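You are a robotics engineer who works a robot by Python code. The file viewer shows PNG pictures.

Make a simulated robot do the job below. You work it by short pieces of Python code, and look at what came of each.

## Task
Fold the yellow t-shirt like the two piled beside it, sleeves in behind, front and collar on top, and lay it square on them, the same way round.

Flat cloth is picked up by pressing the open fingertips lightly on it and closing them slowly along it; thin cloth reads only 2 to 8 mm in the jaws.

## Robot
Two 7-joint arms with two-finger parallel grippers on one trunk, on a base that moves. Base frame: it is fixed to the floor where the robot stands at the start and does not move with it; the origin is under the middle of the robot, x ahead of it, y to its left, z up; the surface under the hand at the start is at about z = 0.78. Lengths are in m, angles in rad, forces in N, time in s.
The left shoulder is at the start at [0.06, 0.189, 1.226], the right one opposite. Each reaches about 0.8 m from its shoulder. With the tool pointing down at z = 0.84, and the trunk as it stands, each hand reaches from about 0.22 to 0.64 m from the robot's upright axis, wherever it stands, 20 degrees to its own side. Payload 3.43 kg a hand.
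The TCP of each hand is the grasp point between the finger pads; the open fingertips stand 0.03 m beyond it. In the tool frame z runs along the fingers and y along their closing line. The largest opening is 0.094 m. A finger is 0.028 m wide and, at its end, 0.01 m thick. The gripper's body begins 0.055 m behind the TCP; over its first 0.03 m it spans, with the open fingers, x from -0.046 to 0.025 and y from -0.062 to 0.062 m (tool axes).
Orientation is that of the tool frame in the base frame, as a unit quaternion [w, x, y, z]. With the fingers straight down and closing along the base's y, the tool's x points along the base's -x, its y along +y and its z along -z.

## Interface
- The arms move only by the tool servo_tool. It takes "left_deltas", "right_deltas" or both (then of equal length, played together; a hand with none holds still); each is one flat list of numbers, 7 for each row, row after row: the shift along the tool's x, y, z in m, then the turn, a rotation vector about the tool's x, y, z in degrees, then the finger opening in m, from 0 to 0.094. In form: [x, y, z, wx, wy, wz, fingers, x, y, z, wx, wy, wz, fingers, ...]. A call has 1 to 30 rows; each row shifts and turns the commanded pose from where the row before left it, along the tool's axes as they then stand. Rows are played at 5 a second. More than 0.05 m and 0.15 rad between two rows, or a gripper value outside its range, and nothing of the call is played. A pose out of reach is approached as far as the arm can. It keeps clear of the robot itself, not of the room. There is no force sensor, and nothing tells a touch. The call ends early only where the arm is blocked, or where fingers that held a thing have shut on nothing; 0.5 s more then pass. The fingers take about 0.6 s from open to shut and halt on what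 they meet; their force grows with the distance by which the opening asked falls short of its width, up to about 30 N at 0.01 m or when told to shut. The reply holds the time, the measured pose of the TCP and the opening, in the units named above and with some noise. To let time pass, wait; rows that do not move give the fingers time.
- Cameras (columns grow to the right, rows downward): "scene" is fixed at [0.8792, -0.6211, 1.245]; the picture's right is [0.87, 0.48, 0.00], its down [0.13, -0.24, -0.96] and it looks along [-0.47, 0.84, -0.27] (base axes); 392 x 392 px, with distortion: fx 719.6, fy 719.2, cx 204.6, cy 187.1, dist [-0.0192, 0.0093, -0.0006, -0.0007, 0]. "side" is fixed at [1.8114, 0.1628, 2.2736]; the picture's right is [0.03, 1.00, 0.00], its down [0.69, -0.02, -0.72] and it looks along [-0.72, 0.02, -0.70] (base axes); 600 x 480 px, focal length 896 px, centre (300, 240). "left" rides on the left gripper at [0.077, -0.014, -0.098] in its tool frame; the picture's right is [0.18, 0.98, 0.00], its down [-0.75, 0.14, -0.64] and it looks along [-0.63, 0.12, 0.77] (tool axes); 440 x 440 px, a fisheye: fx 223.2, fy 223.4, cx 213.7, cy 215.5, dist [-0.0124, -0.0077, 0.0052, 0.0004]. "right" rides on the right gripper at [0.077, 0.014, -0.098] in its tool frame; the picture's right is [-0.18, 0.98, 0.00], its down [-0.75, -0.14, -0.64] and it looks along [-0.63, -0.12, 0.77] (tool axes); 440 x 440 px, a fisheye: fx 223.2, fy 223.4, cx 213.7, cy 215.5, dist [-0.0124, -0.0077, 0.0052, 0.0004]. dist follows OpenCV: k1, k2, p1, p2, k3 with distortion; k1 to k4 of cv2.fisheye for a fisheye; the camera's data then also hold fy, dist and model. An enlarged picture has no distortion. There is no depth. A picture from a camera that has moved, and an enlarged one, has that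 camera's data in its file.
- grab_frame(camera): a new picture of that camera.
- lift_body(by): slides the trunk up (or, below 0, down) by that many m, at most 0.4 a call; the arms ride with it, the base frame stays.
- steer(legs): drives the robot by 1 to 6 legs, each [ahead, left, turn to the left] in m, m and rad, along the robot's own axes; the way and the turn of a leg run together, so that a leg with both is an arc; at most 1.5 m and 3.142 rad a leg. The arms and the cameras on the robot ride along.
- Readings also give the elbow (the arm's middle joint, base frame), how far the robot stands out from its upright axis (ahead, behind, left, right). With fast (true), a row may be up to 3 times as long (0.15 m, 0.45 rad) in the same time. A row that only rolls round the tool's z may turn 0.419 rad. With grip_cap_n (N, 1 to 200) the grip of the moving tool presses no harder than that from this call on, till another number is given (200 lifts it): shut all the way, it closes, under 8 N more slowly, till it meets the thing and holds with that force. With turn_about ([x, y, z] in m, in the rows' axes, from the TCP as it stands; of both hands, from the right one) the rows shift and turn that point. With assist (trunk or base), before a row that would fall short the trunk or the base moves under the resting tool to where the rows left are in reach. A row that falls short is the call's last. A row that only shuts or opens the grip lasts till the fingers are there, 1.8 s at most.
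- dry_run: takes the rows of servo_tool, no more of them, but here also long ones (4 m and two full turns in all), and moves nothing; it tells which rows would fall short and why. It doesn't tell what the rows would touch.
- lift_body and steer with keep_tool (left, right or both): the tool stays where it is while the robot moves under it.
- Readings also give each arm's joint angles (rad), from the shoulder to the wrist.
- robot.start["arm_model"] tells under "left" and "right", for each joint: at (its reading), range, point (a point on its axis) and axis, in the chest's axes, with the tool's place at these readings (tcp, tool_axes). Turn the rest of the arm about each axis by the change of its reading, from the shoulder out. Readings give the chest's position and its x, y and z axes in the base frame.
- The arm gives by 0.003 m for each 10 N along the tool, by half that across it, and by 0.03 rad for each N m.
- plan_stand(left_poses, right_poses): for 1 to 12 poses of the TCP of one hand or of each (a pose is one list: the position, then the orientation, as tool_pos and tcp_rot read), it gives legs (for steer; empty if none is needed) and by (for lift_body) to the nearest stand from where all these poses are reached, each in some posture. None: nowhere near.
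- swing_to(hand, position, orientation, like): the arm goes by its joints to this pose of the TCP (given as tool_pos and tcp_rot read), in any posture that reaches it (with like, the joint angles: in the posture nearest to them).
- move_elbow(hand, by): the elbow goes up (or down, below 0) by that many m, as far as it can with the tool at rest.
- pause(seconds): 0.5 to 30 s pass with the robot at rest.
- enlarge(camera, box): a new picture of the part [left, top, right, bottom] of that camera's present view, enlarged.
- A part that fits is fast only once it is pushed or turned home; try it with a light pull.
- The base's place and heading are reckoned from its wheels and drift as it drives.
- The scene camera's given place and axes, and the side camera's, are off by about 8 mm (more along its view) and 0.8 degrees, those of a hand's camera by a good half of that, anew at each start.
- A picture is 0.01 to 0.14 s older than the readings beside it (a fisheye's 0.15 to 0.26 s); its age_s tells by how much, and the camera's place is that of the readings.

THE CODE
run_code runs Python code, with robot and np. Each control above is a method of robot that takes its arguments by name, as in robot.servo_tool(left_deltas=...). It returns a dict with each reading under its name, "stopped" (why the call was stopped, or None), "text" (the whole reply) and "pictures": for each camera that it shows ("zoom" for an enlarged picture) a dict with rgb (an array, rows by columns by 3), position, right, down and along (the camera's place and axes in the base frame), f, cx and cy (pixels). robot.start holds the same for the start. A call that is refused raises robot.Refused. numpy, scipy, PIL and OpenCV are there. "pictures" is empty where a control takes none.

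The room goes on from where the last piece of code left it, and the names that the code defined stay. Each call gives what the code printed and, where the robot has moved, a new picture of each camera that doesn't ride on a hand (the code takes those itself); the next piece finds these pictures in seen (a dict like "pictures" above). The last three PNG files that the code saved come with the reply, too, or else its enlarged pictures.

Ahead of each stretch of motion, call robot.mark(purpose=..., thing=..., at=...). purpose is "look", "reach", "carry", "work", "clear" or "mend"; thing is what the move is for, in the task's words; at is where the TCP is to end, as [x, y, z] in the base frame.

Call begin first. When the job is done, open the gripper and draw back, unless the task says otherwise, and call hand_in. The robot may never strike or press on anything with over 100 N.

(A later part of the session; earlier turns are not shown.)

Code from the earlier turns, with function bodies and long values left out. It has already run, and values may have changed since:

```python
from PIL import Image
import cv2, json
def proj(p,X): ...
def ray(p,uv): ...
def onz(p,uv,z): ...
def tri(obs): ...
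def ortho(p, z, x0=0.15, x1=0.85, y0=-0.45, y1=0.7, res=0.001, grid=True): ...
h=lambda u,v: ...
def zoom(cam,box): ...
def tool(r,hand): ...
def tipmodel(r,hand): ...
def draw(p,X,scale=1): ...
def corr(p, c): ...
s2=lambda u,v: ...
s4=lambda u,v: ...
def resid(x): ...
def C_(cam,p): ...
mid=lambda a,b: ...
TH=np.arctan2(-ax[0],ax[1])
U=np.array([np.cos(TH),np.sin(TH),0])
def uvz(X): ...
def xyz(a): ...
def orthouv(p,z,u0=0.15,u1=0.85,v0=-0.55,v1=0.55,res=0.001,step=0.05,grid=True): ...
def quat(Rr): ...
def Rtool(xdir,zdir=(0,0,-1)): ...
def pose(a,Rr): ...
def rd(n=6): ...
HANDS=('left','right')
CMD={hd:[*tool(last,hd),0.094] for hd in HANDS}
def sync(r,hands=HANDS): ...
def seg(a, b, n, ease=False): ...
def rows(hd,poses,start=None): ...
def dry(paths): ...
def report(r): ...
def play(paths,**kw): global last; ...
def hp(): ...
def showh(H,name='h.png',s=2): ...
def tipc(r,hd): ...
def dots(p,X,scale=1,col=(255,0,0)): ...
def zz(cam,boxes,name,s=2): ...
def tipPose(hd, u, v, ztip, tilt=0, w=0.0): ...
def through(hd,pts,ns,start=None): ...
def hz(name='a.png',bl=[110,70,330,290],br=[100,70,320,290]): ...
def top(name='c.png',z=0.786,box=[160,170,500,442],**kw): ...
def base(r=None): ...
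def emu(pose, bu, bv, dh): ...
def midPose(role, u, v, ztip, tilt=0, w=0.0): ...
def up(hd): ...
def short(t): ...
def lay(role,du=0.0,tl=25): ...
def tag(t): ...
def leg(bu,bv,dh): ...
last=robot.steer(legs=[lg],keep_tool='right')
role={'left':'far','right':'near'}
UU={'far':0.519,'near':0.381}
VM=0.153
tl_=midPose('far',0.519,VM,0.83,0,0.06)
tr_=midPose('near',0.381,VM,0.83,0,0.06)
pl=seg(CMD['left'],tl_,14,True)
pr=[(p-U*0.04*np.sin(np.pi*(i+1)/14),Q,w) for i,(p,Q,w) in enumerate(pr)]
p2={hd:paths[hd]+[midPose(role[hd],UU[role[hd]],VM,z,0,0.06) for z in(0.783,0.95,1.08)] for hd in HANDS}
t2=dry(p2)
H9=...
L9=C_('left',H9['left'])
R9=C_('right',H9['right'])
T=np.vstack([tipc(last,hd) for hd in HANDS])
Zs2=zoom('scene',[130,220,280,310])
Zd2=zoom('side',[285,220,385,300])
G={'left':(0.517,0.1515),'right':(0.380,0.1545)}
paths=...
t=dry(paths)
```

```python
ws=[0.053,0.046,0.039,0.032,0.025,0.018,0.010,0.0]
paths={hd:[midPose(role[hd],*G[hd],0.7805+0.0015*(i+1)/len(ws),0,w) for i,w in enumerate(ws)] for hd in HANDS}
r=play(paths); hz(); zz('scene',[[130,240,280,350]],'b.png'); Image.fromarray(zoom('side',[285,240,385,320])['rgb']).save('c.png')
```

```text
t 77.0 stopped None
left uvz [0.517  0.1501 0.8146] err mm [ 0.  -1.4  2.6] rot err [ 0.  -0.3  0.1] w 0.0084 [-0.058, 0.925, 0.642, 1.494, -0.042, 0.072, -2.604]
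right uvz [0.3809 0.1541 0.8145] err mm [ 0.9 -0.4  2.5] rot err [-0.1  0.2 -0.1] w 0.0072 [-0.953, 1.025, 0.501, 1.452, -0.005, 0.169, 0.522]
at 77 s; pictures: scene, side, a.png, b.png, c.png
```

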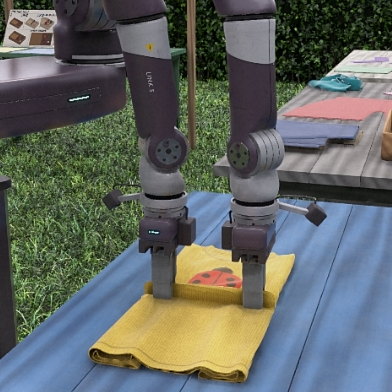

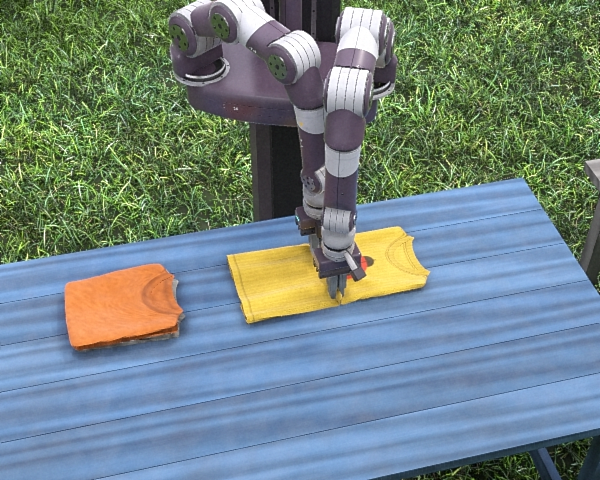

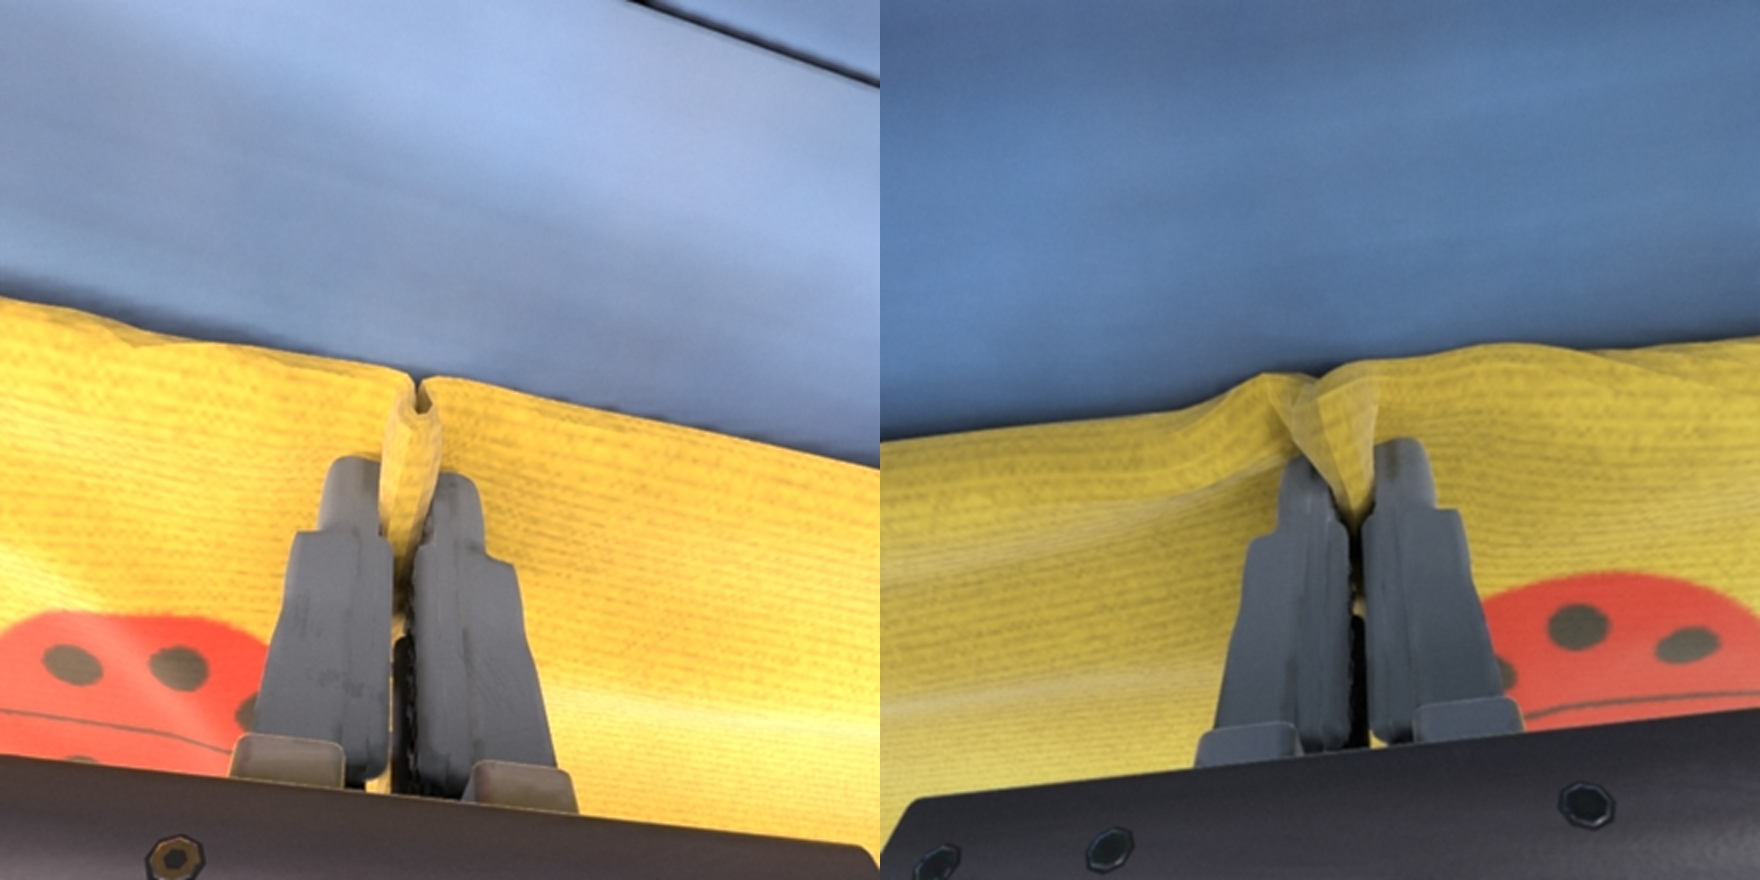

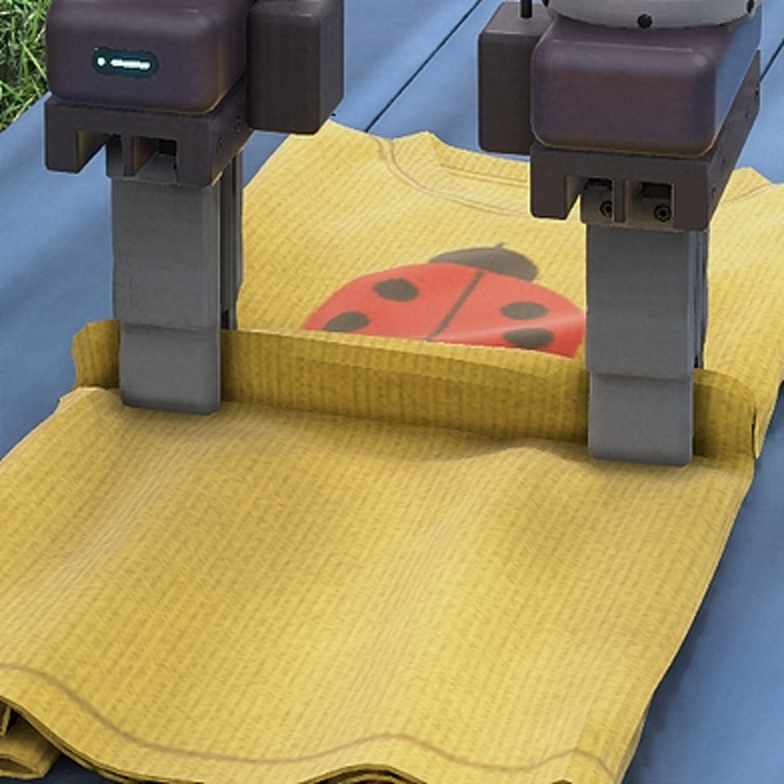

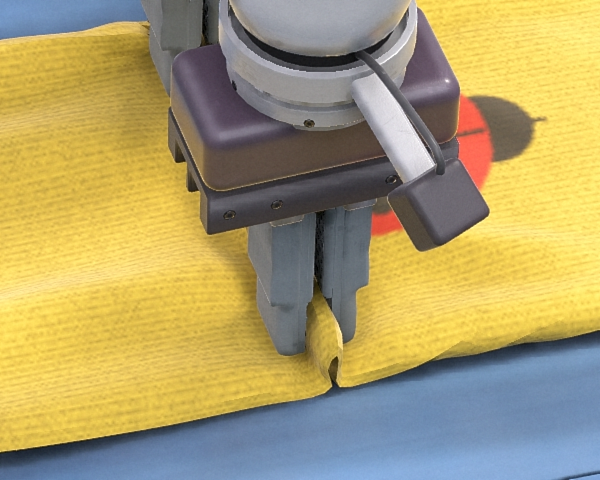

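```python
robot.mark(purpose='work',thing='yellow t-shirt',at=[float(a) for a in xyz([0.517,0.15,1.10])])
paths={hd:seg(CMD[hd],midPose(role[hd],*G[hd],1.072,0,0.0),17,True) for hd in HANDS}
t=dry(paths); print(t)
if 'every row' in t:
    r=play(paths); H10=hp(); hz(); zz('scene',[[110,60,330,320]],'b.png'); Image.fromarray(zoom('side',[250,150,420,310])['rgb']).save('c.png')
```

```text
every row is in reach
t 80.9 stopped None
left uvz [0.5157 0.1513 1.1021] err mm [-1.3 -0.2  0.1] rot err [ 0.  -0.2  0.1] w 0.0074 [-0.058, 0.183, 0.387, 1.895, -0.005, 0.674, -2.641]
right uvz [0.3804 0.1537 1.1025] err mm [ 0.4 -0.8  0.5] rot err [-0.1 -0.  -0.1] w 0.007 [-0.951, 0.309, 0.298, 1.81, -0.002, 0.723, 0.52]
at 82 s; pictures: scene, side, a.png, b.png, c.png
```

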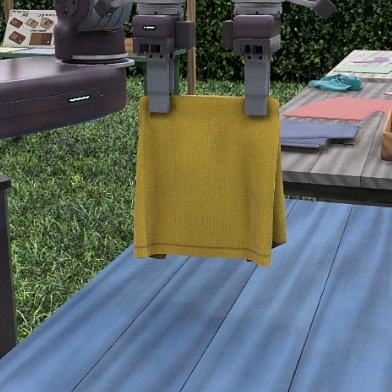

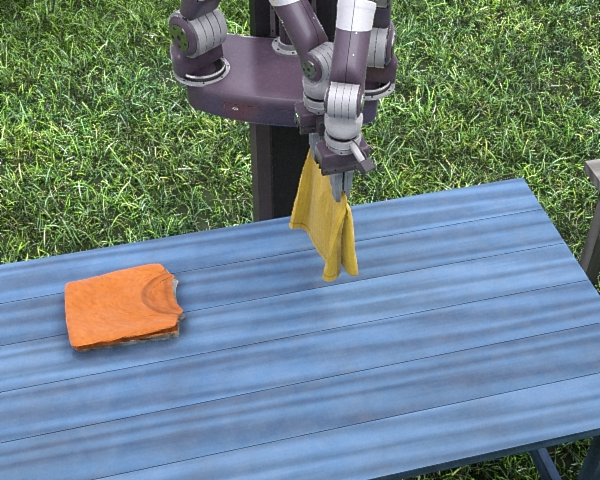

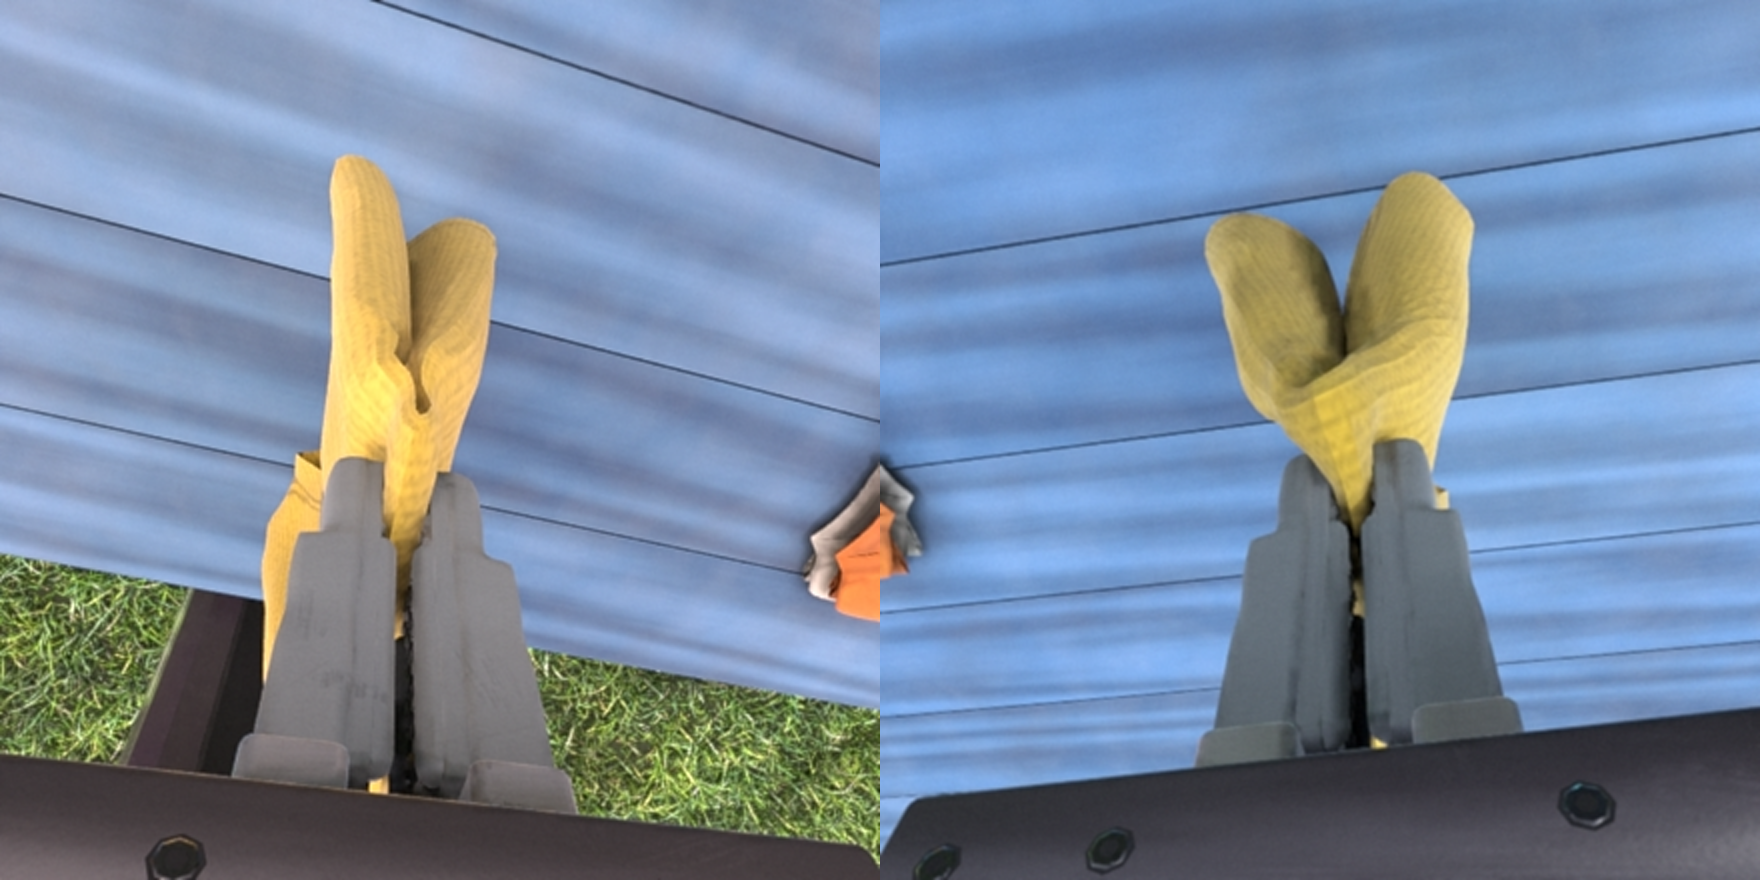

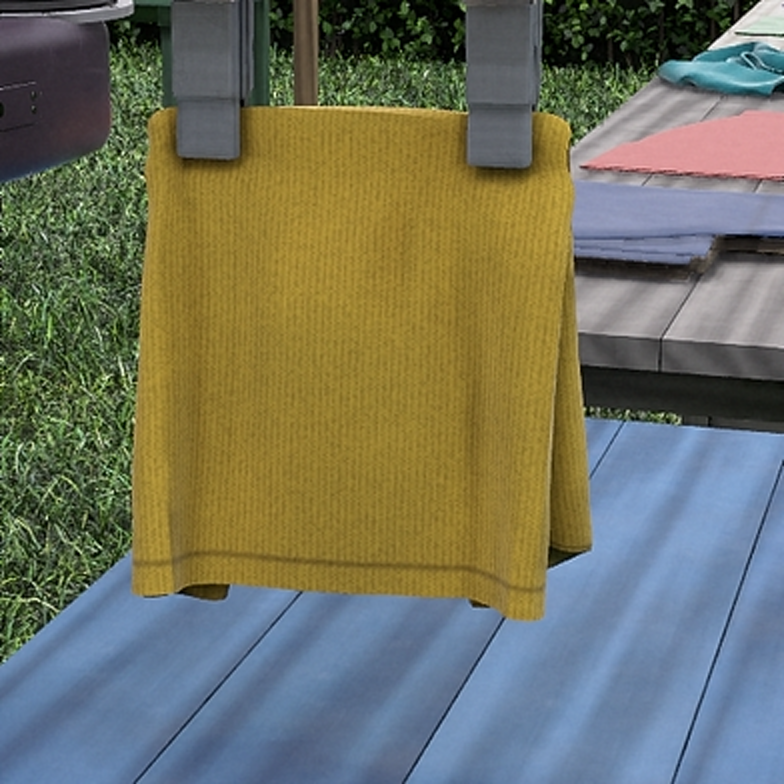

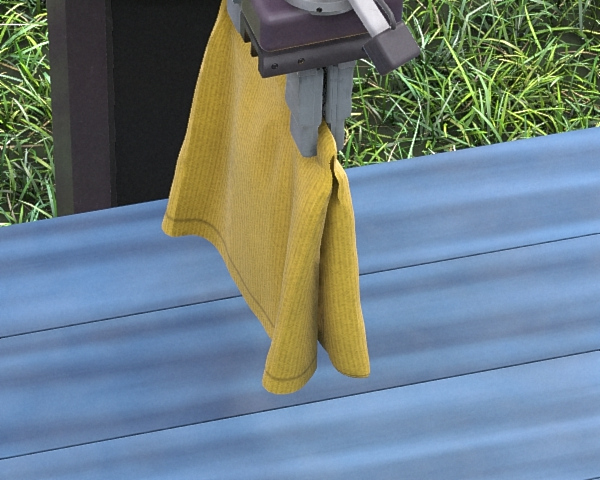

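```python
Sb=C_('scene',zoom('scene',[110,60,330,320])); Sd=C_('side',zoom('side',[250,150,420,310]))
print(Sb['rgb'].shape)
for n,o in {'hemN':[(Sb,s2(140,596)),(Sd,(168,236))],'hemF':[(Sb,s2(530,620)),(Sd,(278,393))],'shF':[(Sb,s2(591,548)),(Sd,(362,377))],'hemMid':[(Sb,s2(330,590)),(Sd,(243,298))]}.items():
    X,e=tri(o); print(n,uvz(X).round(3),e)
ZL=C_('left',zoom('left',[110,70,330,290])); ZR=C_('right',zoom('right',[100,70,320,290]))
for z in(0.84,0.85,0.86): print(z,'collar tips',uvz(onz(ZL,s2(296,453),z)).round(3),uvz(onz(ZR,s2(1447-880,488),z)).round(3))
Image.fromarray(orthouv(C_('side',zoom('side',[40,230,220,380])),0.817,u0=0.28,u1=0.6,v0=-0.5,v1=-0.12,res=0.0004,step=0.02)).save('a.png')
```

```text
(392, 392, 3)
hemN [0.361 0.094 0.864] [array([3.2, 3.7]), array([-0.9, -6.1])]
hemF [0.541 0.124 0.861] [array([0.9, 1. ]), array([-0.1, -1.8])]
shF [0.561 0.18  0.879] [array([0.3, 0.3]), array([-0. , -0.6])]
hemMid [0.444 0.128 0.864] [array([1.6, 1.9]), array([-0.3, -3.2])]
0.84 collar tips [0.401 0.19  0.84 ] [0.52  0.187 0.84 ]
0.85 collar tips [0.407 0.189 0.85 ] [0.514 0.187 0.85 ]
0.86 collar tips [0.412 0.188 0.86 ] [0.508 0.186 0.86 ]
at 82 s; pictures: a.png
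```

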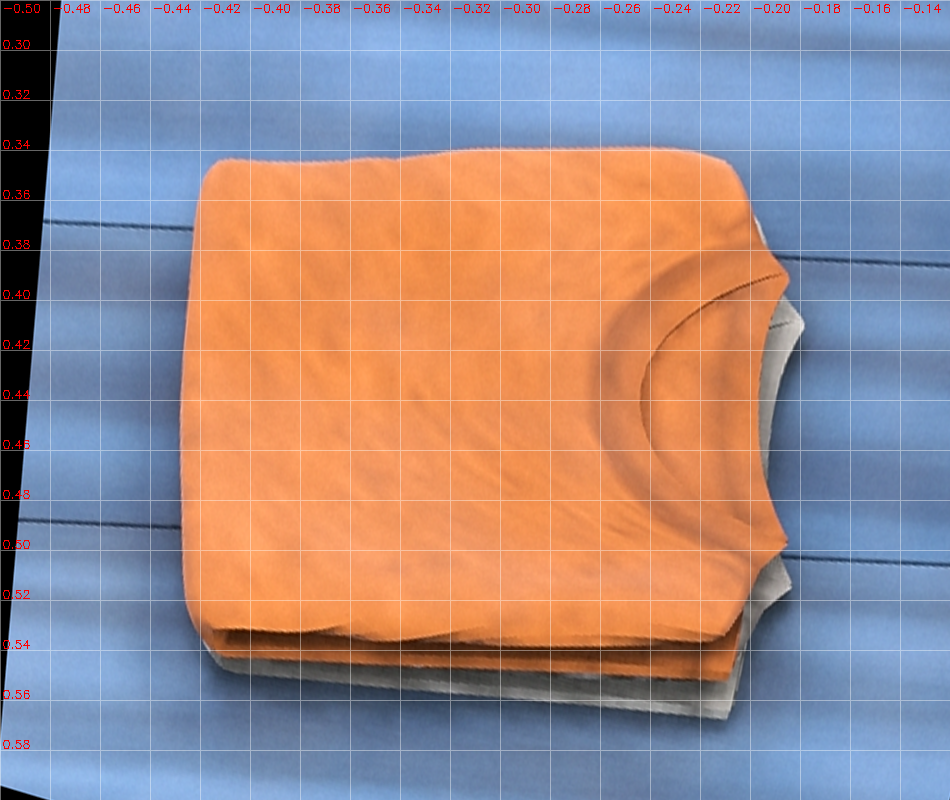

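```python
DG={'left':(0.0685,-0.0015),'right':(-0.0685,0.0015)}
def both(uc,v,z,tl,w=0.0): return {hd:midPose(role[hd],uc+DG[hd][0],v+DG[hd][1],z,tl,w) for hd in HANDS}
LAY=[(-0.11,1.072,0),(-0.13,1.03,4),(-0.16,1.023,7),(-0.215,1.018,10),(-0.25,1.0,12),(-0.33,0.925,14),(-0.39,0.865,15),(-0.415,0.842,15),(-0.43,0.88,10)]
for st in((0.09,-0.17,-25),(0.09,-0.19,-25),(0.09,-0.21,-25),(0.11,-0.19,-25)):
    p={hd:[emu(both(0.436,*w)[hd],*st) for w in LAY] for hd in HANDS}
    print(st,tag(dry(p)))
print(uvz(base()[0]),np.degrees(base()[1]-TH))
```

```text
(0.09, -0.17, -25) OK
(0.09, -0.19, -25) rightrow 1 (row 1: the arm would meet the other arm; short by 0.012 m and 0.0 ra
(0.09, -0.21, -25) left row 1 (row 1: the arm would meet the other arm; short by 0.018 m and 0.0 ra | rightrow 1, 2 (row 1: the arm would meet the other arm; short by 0.025 m and 0.0
(0.11, -0.19, -25) left row 1 (row 1: the arm would meet the other arm; short by 0.021 m and 0.0 ra | rightrow 1 (row 1: the arm would meet the other arm; short by 0.031 m and 0.0 ra
[0.07901468 0.16691486 0.        ] -25.122394848923875
at 82 s; pictures: scene, side
```

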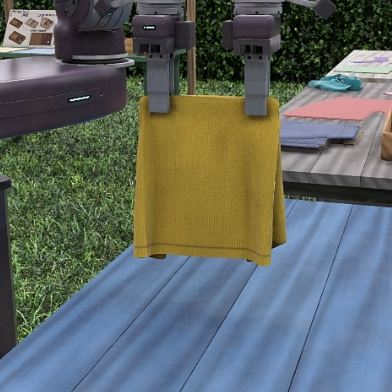

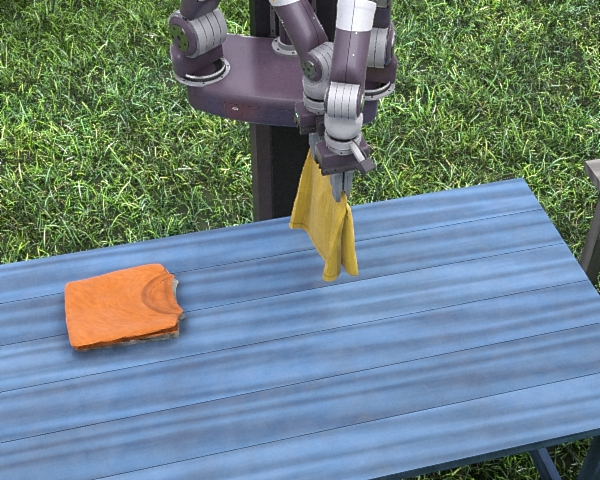

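```python
robot.mark(purpose='carry',thing='yellow t-shirt',at=[float(a) for a in xyz([0.505,-0.415,0.872])])
b=uvz(base()[0]); dh=np.degrees(base()[1]-TH)
lg=leg(b[0]-0.011,b[1]-0.272,dh); lg[2]=0.0; print(lg)
last=robot.steer(legs=[lg]); sync(last); report(last); print(last['robot x, y, heading'],uvz(base()[0]))
if not last['stopped']:
    lg=leg(0.085,-0.17,np.degrees(base()[1]-TH)); lg[2]=0.0; print(lg)
    last=robot.steer(legs=[lg],keep_tool='both'); report(last); sync(last); print(last['robot x, y, heading'],uvz(base()[0]))
H11=hp(); showh(H11); Zd=zoom('side',[40,140,290,370]); Image.fromarray(dots(C_('side',Zd),np.vstack([tipc(last,hd) for hd in HANDS]),2)).save('c.png')
```

```text
[0.10551907750568455, -0.25093968255807875, 0.0]
t 84.2 stopped None
left uvz [ 0.5053 -0.1192  1.1019] err mm [0. 0. 0.] rot err [0. 0. 0.] w 0.0074 [-0.059, 0.183, 0.387, 1.894, -0.005, 0.672, -2.641]
right uvz [ 0.3696 -0.1162  1.1018] err mm [0. 0. 0.] rot err [0. 0. 0.] w 0.007 [-0.951, 0.311, 0.298, 1.81, -0.002, 0.723, 0.52]
[0.0957, -0.0793, -0.17] [ 0.07184691 -0.101415    0.        ]
[0.040687025830134387, -0.056758015442841876, 0.0]
t 86.4 stopped None
left uvz [ 0.5055 -0.1153  1.1014] err mm [ 0.2  3.9 -0.5] rot err [-0.1 -0.   0.1] w 0.0074 [0.124, 0.068, 0.424, 2.033, -0.002, 0.611, -2.826]
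right uvz [ 0.3701 -0.1129  1.1018] err mm [0.5 3.3 0. ] rot err [-0.1 -0.   0.1] w 0.007 [-1.117, 0.394, 0.271, 1.7, -0.002, 0.777, 0.684]
[0.1242, -0.1433, -0.173] [ 0.08276507 -0.17061791  0.        ]
at 87 s; pictures: scene, side, h.png, c.png
```

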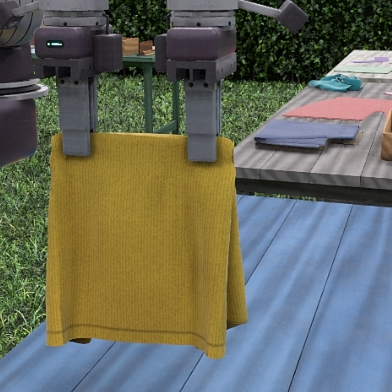

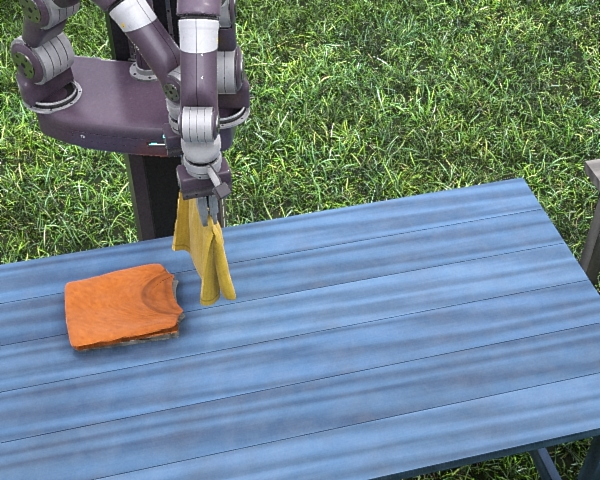

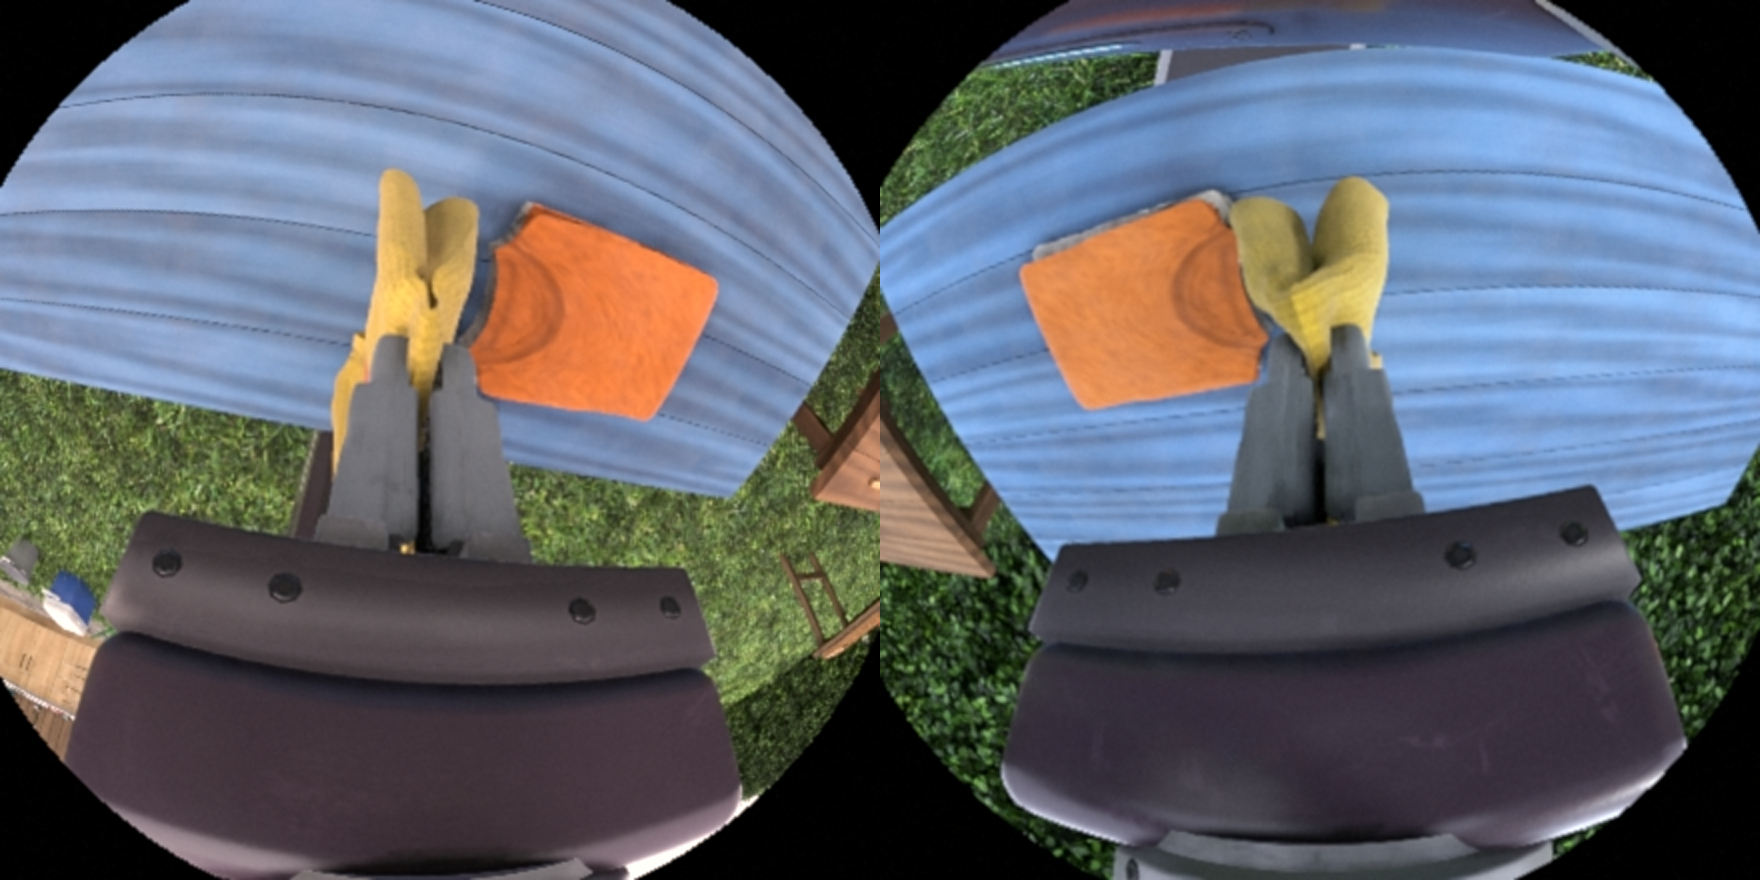

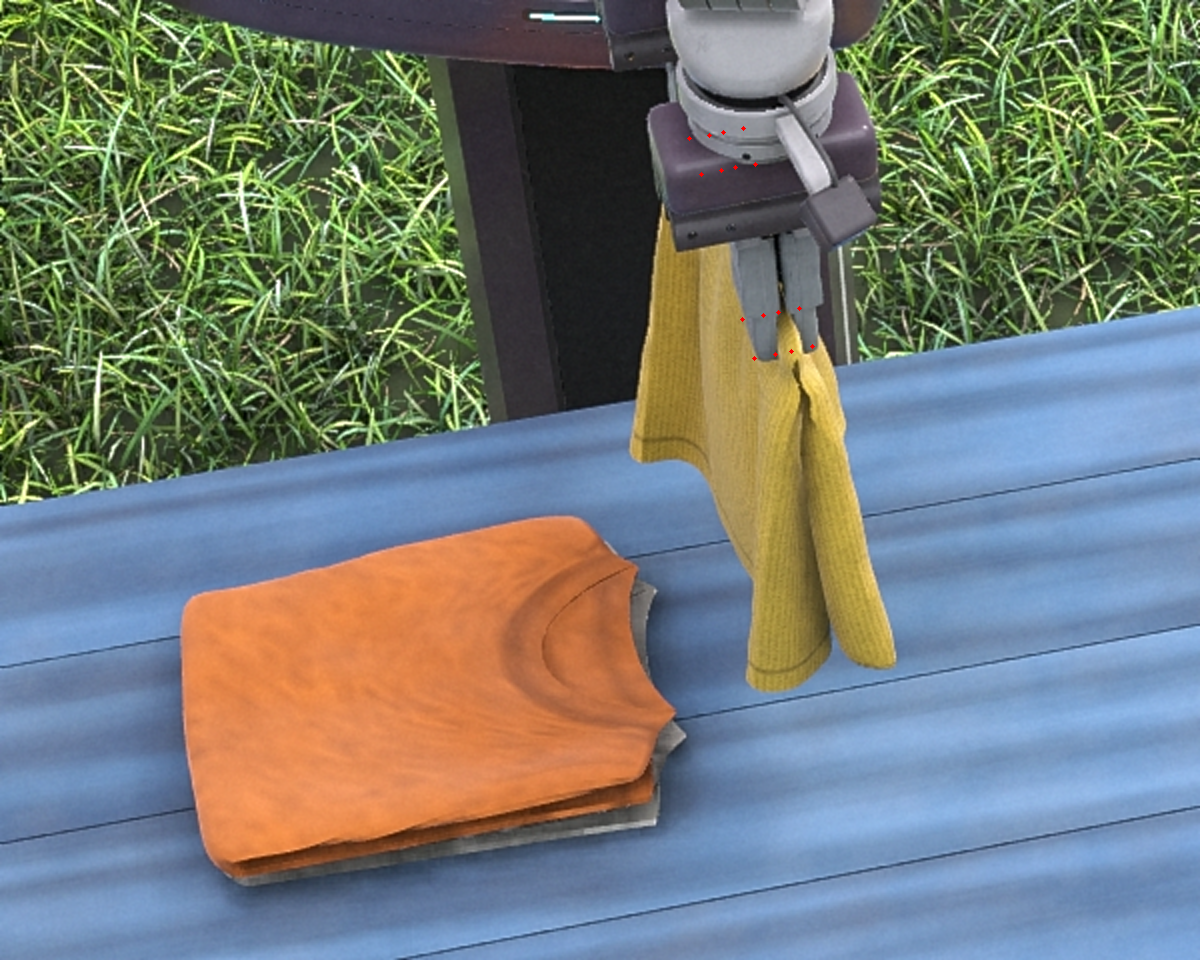

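```python
L11=C_('left',H11['left']); R11=C_('right',H11['right']); Sd=C_('side',Zd)
for n,o in {'foldN':[(L11,s2(650,419)),(R11,s2(1022-880,268)),(Sd,s2(188,599))],'foldF':[(L11,s2(716,283)),(R11,s2(1086-880,408)),(Sd,s2(228,862))],
  'shF':[(L11,s2(533,211)),(R11,s2(1257-880,381)),(Sd,s2(643,776))],'colF':[(L11,s2(496,249)),(R11,s2(1268-880,340)),(Sd,s2(676,714))],
  'neck':[(L11,s2(549,309)),(R11,s2(1186-880,287)),(Sd,s2(543,650))]}.items():
    X,e=tri(o); print(n,uvz(X).round(4),e, uvz(tri(o[:2])[0]).round(4))
Image.fromarray(np.hstack([orthouv(P,0.817,u0=0.28,u1=0.6,v0=-0.48,v1=-0.04,res=0.0005,step=0.02) for P in(L11,R11)])).save('a.png')
Sc11=C_('scene',seen['scene'])
for n,o in {'hemN':[(Sc11,(51,346)),(Sd,s2(640,461))],'hemF':[(Sc11,(216,358)),(Sd,s2(768,692))]}.items():
    X,e=tri(o); print(n,uvz(X).round(3),e)
```

```text
foldN [ 0.3418 -0.4148  0.8165] [array([-0.7, -2.6]), array([-2.3,  0.2]), array([ 0.9, -2.6])] [ 0.3429 -0.407   0.826 ]
foldF [ 0.5225 -0.4165  0.8149] [array([-0. , -3.6]), array([-1.1, -1.1]), array([-0.9, -4.7])] [ 0.5179 -0.4056  0.8295]
shF [ 0.529  -0.2072  0.8149] [array([-0.1, -2.9]), array([-1.8, -1.1]), array([ 1.3, -3.2])] [ 0.5256 -0.2034  0.8263]
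colF [ 0.4872 -0.1846  0.8104] [array([-0.6, -3.5]), array([-1.3, -1.1]), array([-0.8, -3.9])] [ 0.4843 -0.1823  0.8224]
neck [ 0.4257 -0.2487  0.8033] [array([-3.9,  2.3]), array([0.6, 2.6]), array([-5.5,  3.4])] [ 0.4261 -0.2581  0.7859]
hemN [ 0.355 -0.172  0.863] [array([1.9, 2.2]), array([-0.4, -2.9])]
hemF [ 0.531 -0.141  0.857] [array([1. , 1.2]), array([ 0. , -1.6])]
at 87 s; pictures: a.png
```

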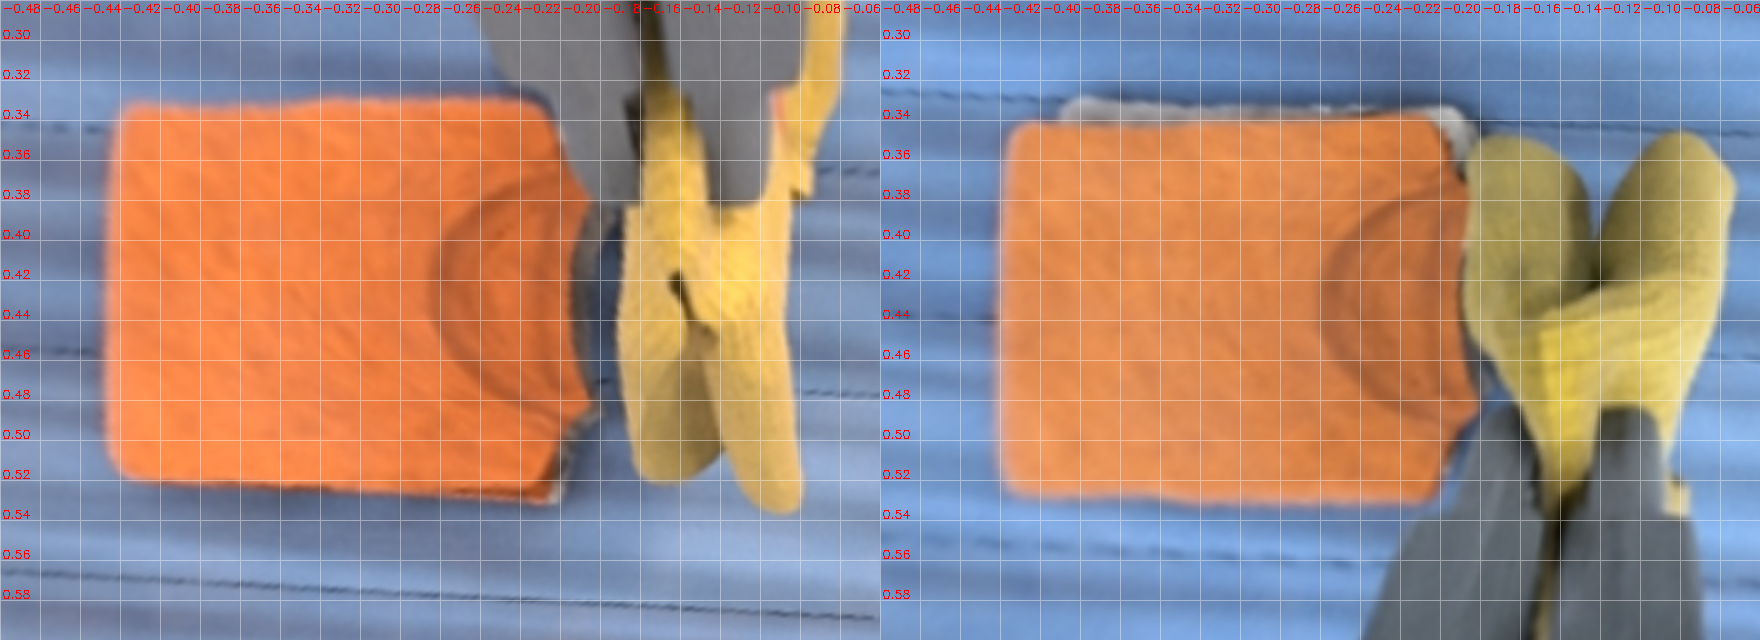

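```python
DG={'left':(0.068,-0.0013),'right':(-0.068,0.0013)}; UC=0.431
def lp(wps,ns,w=0.0): return {hd:through(hd,[both(UC,*q,w)[hd] for q in wps],ns) for hd in HANDS}
paths=lp([(-0.14,1.035,4),(-0.17,1.024,7),(-0.22,1.018,10),(-0.26,0.995,12)],[4,3,4,4])
t=dry(paths); print(t)
rest={hd:paths[hd][2::3]+[both(UC,*q)[hd] for q in LAY[5:]] for hd in HANDS}; print(tag(dry(rest)))
def look3():
    hz(bl=[110,60,350,300],br=[80,60,320,300]); zz('scene',[[0,190,202,392]],'b.png')
    Z=zoom('side',[40,200,240,370]); Image.fromarray(cv2.resize(Z['rgb'],None,fx=2,fy=2,interpolation=cv2.INTER_CUBIC)).save('c.png'); return Z
if 'every row' in t:
    play(paths); Zd=look3()
```

```text
every row is in reach
left row 8 (row 8: joint 6 at its end ; short by 0.012 m and 0.0 rad; no clear p
t 90.3 stopped None
left uvz [ 0.4984 -0.2685  1.0248] err mm [-0.6 -1.   0.5] rot err [-0.2 -0.1  0.2] w 0.0074 [-0.36, 0.497, 0.424, 1.641, -0.218, 0.738, -2.166]
right uvz [ 0.3624 -0.2664  1.0242] err mm [-0.6 -1.4 -0.1] rot err [-0.1  0.  -0. ] w 0.007 [-0.625, 0.223, 0.6, 1.932, 0.546, 0.398, -0.319]
at 91 s; pictures: scene, side, a.png, b.png, c.png
```

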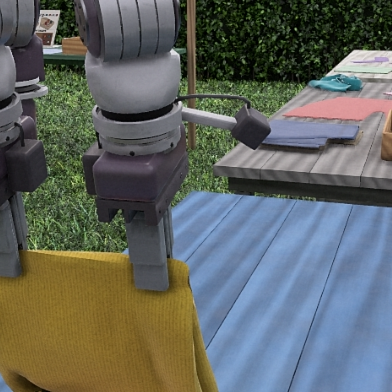

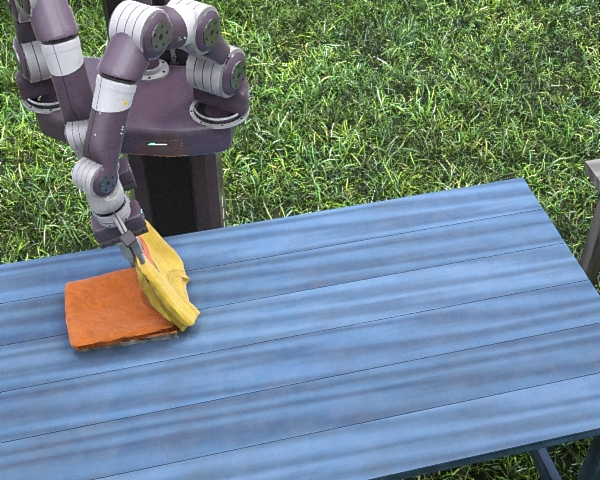

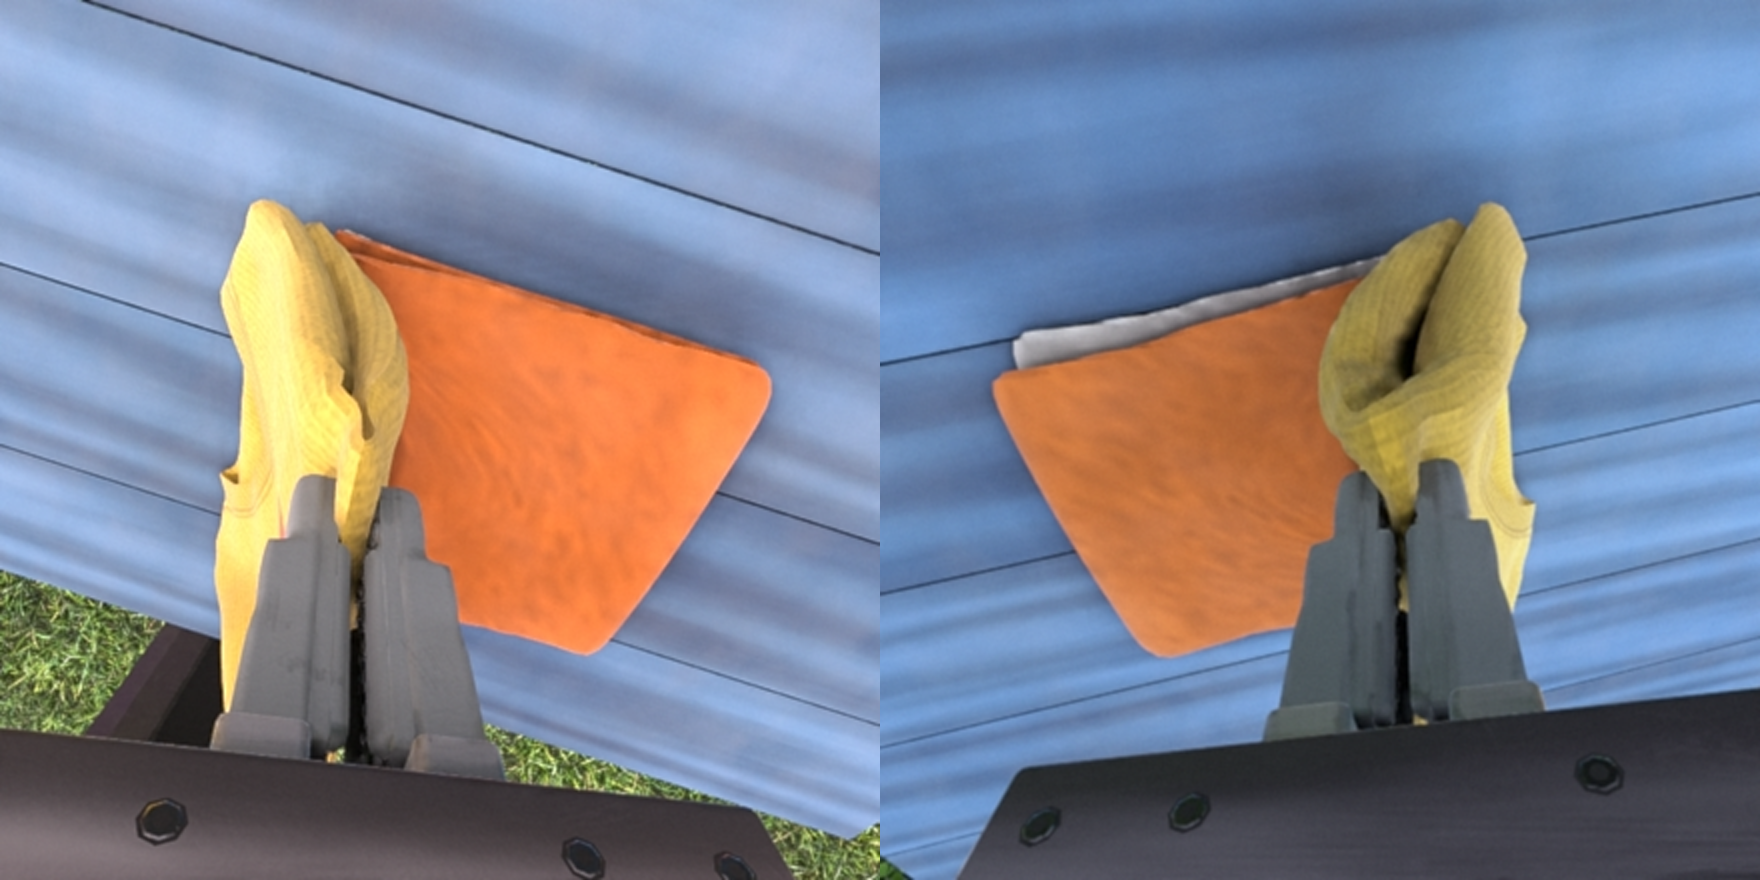

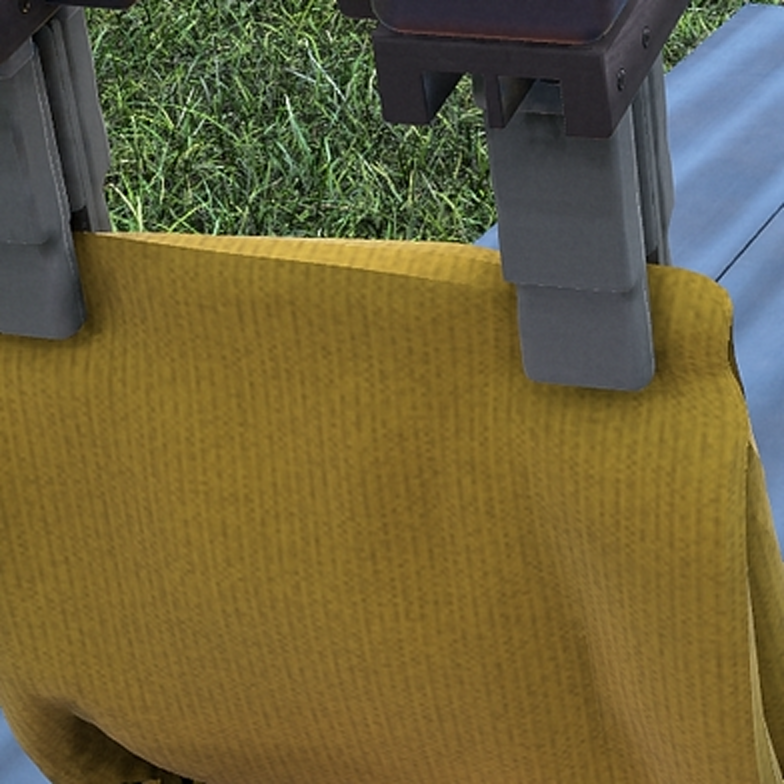

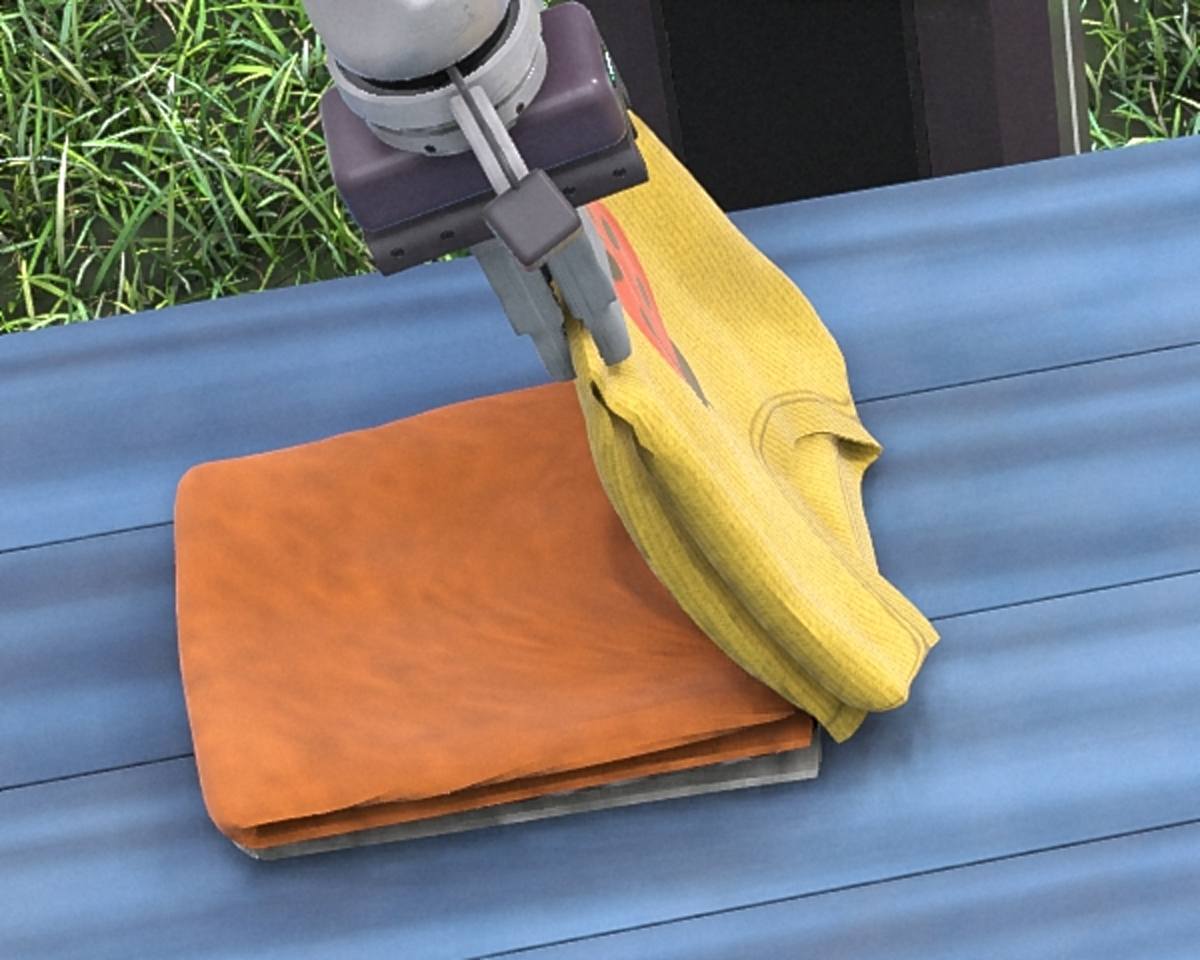

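```python
paths=lp([(-0.33,0.925,12),(-0.382,0.871,11),(-0.40,0.853,10)],[7,5,3])
t=dry(paths); print(t)
for tl in(10,7,4):
    rest={hd:paths[hd][2::3]+[both(UC,-0.42,0.842,tl)[hd],both(UC,-0.43,0.86,tl-3,0.03)[hd],both(UC,-0.43,0.92,0,0.05)[hd]] for hd in HANDS}; print(tl,tag(dry(rest)))
def look4(z=0.838):
    hz(bl=[60,50,330,320],br=[100,50,370,320])
    Z=zoom('side',[40,210,240,380]); Image.fromarray(cv2.resize(Z['rgb'],None,fx=2,fy=2,interpolation=cv2.INTER_CUBIC)).save('b.png')
    Image.fromarray(orthouv(C_('side',Z),z,u0=0.28,u1=0.62,v0=-0.48,v1=-0.1,res=0.0004,step=0.02)).save('c.png'); return Z
if 'every row' in t:
    play(paths); Zd=look4()
```

```text
every row is in reach
10 OK
7 OK
4 OK
t 94.7 stopped None
left uvz [ 0.4986 -0.4074  0.8826] err mm [-0.4 -0.9  0.1] rot err [-0.1  0.1 -0. ] w 0.0074 [-0.543, 1.159, 0.283, 1.026, -0.131, 0.822, -2.065]
right uvz [ 0.3629 -0.4046  0.8823] err mm [-0.1 -0.7 -0.2] rot err [ 0.2 -0.  -0.1] w 0.007 [-0.199, 0.49, 0.984, 1.51, 0.73, 0.262, -0.955]
at 95 s; pictures: scene, side, a.png, b.png, c.png
```

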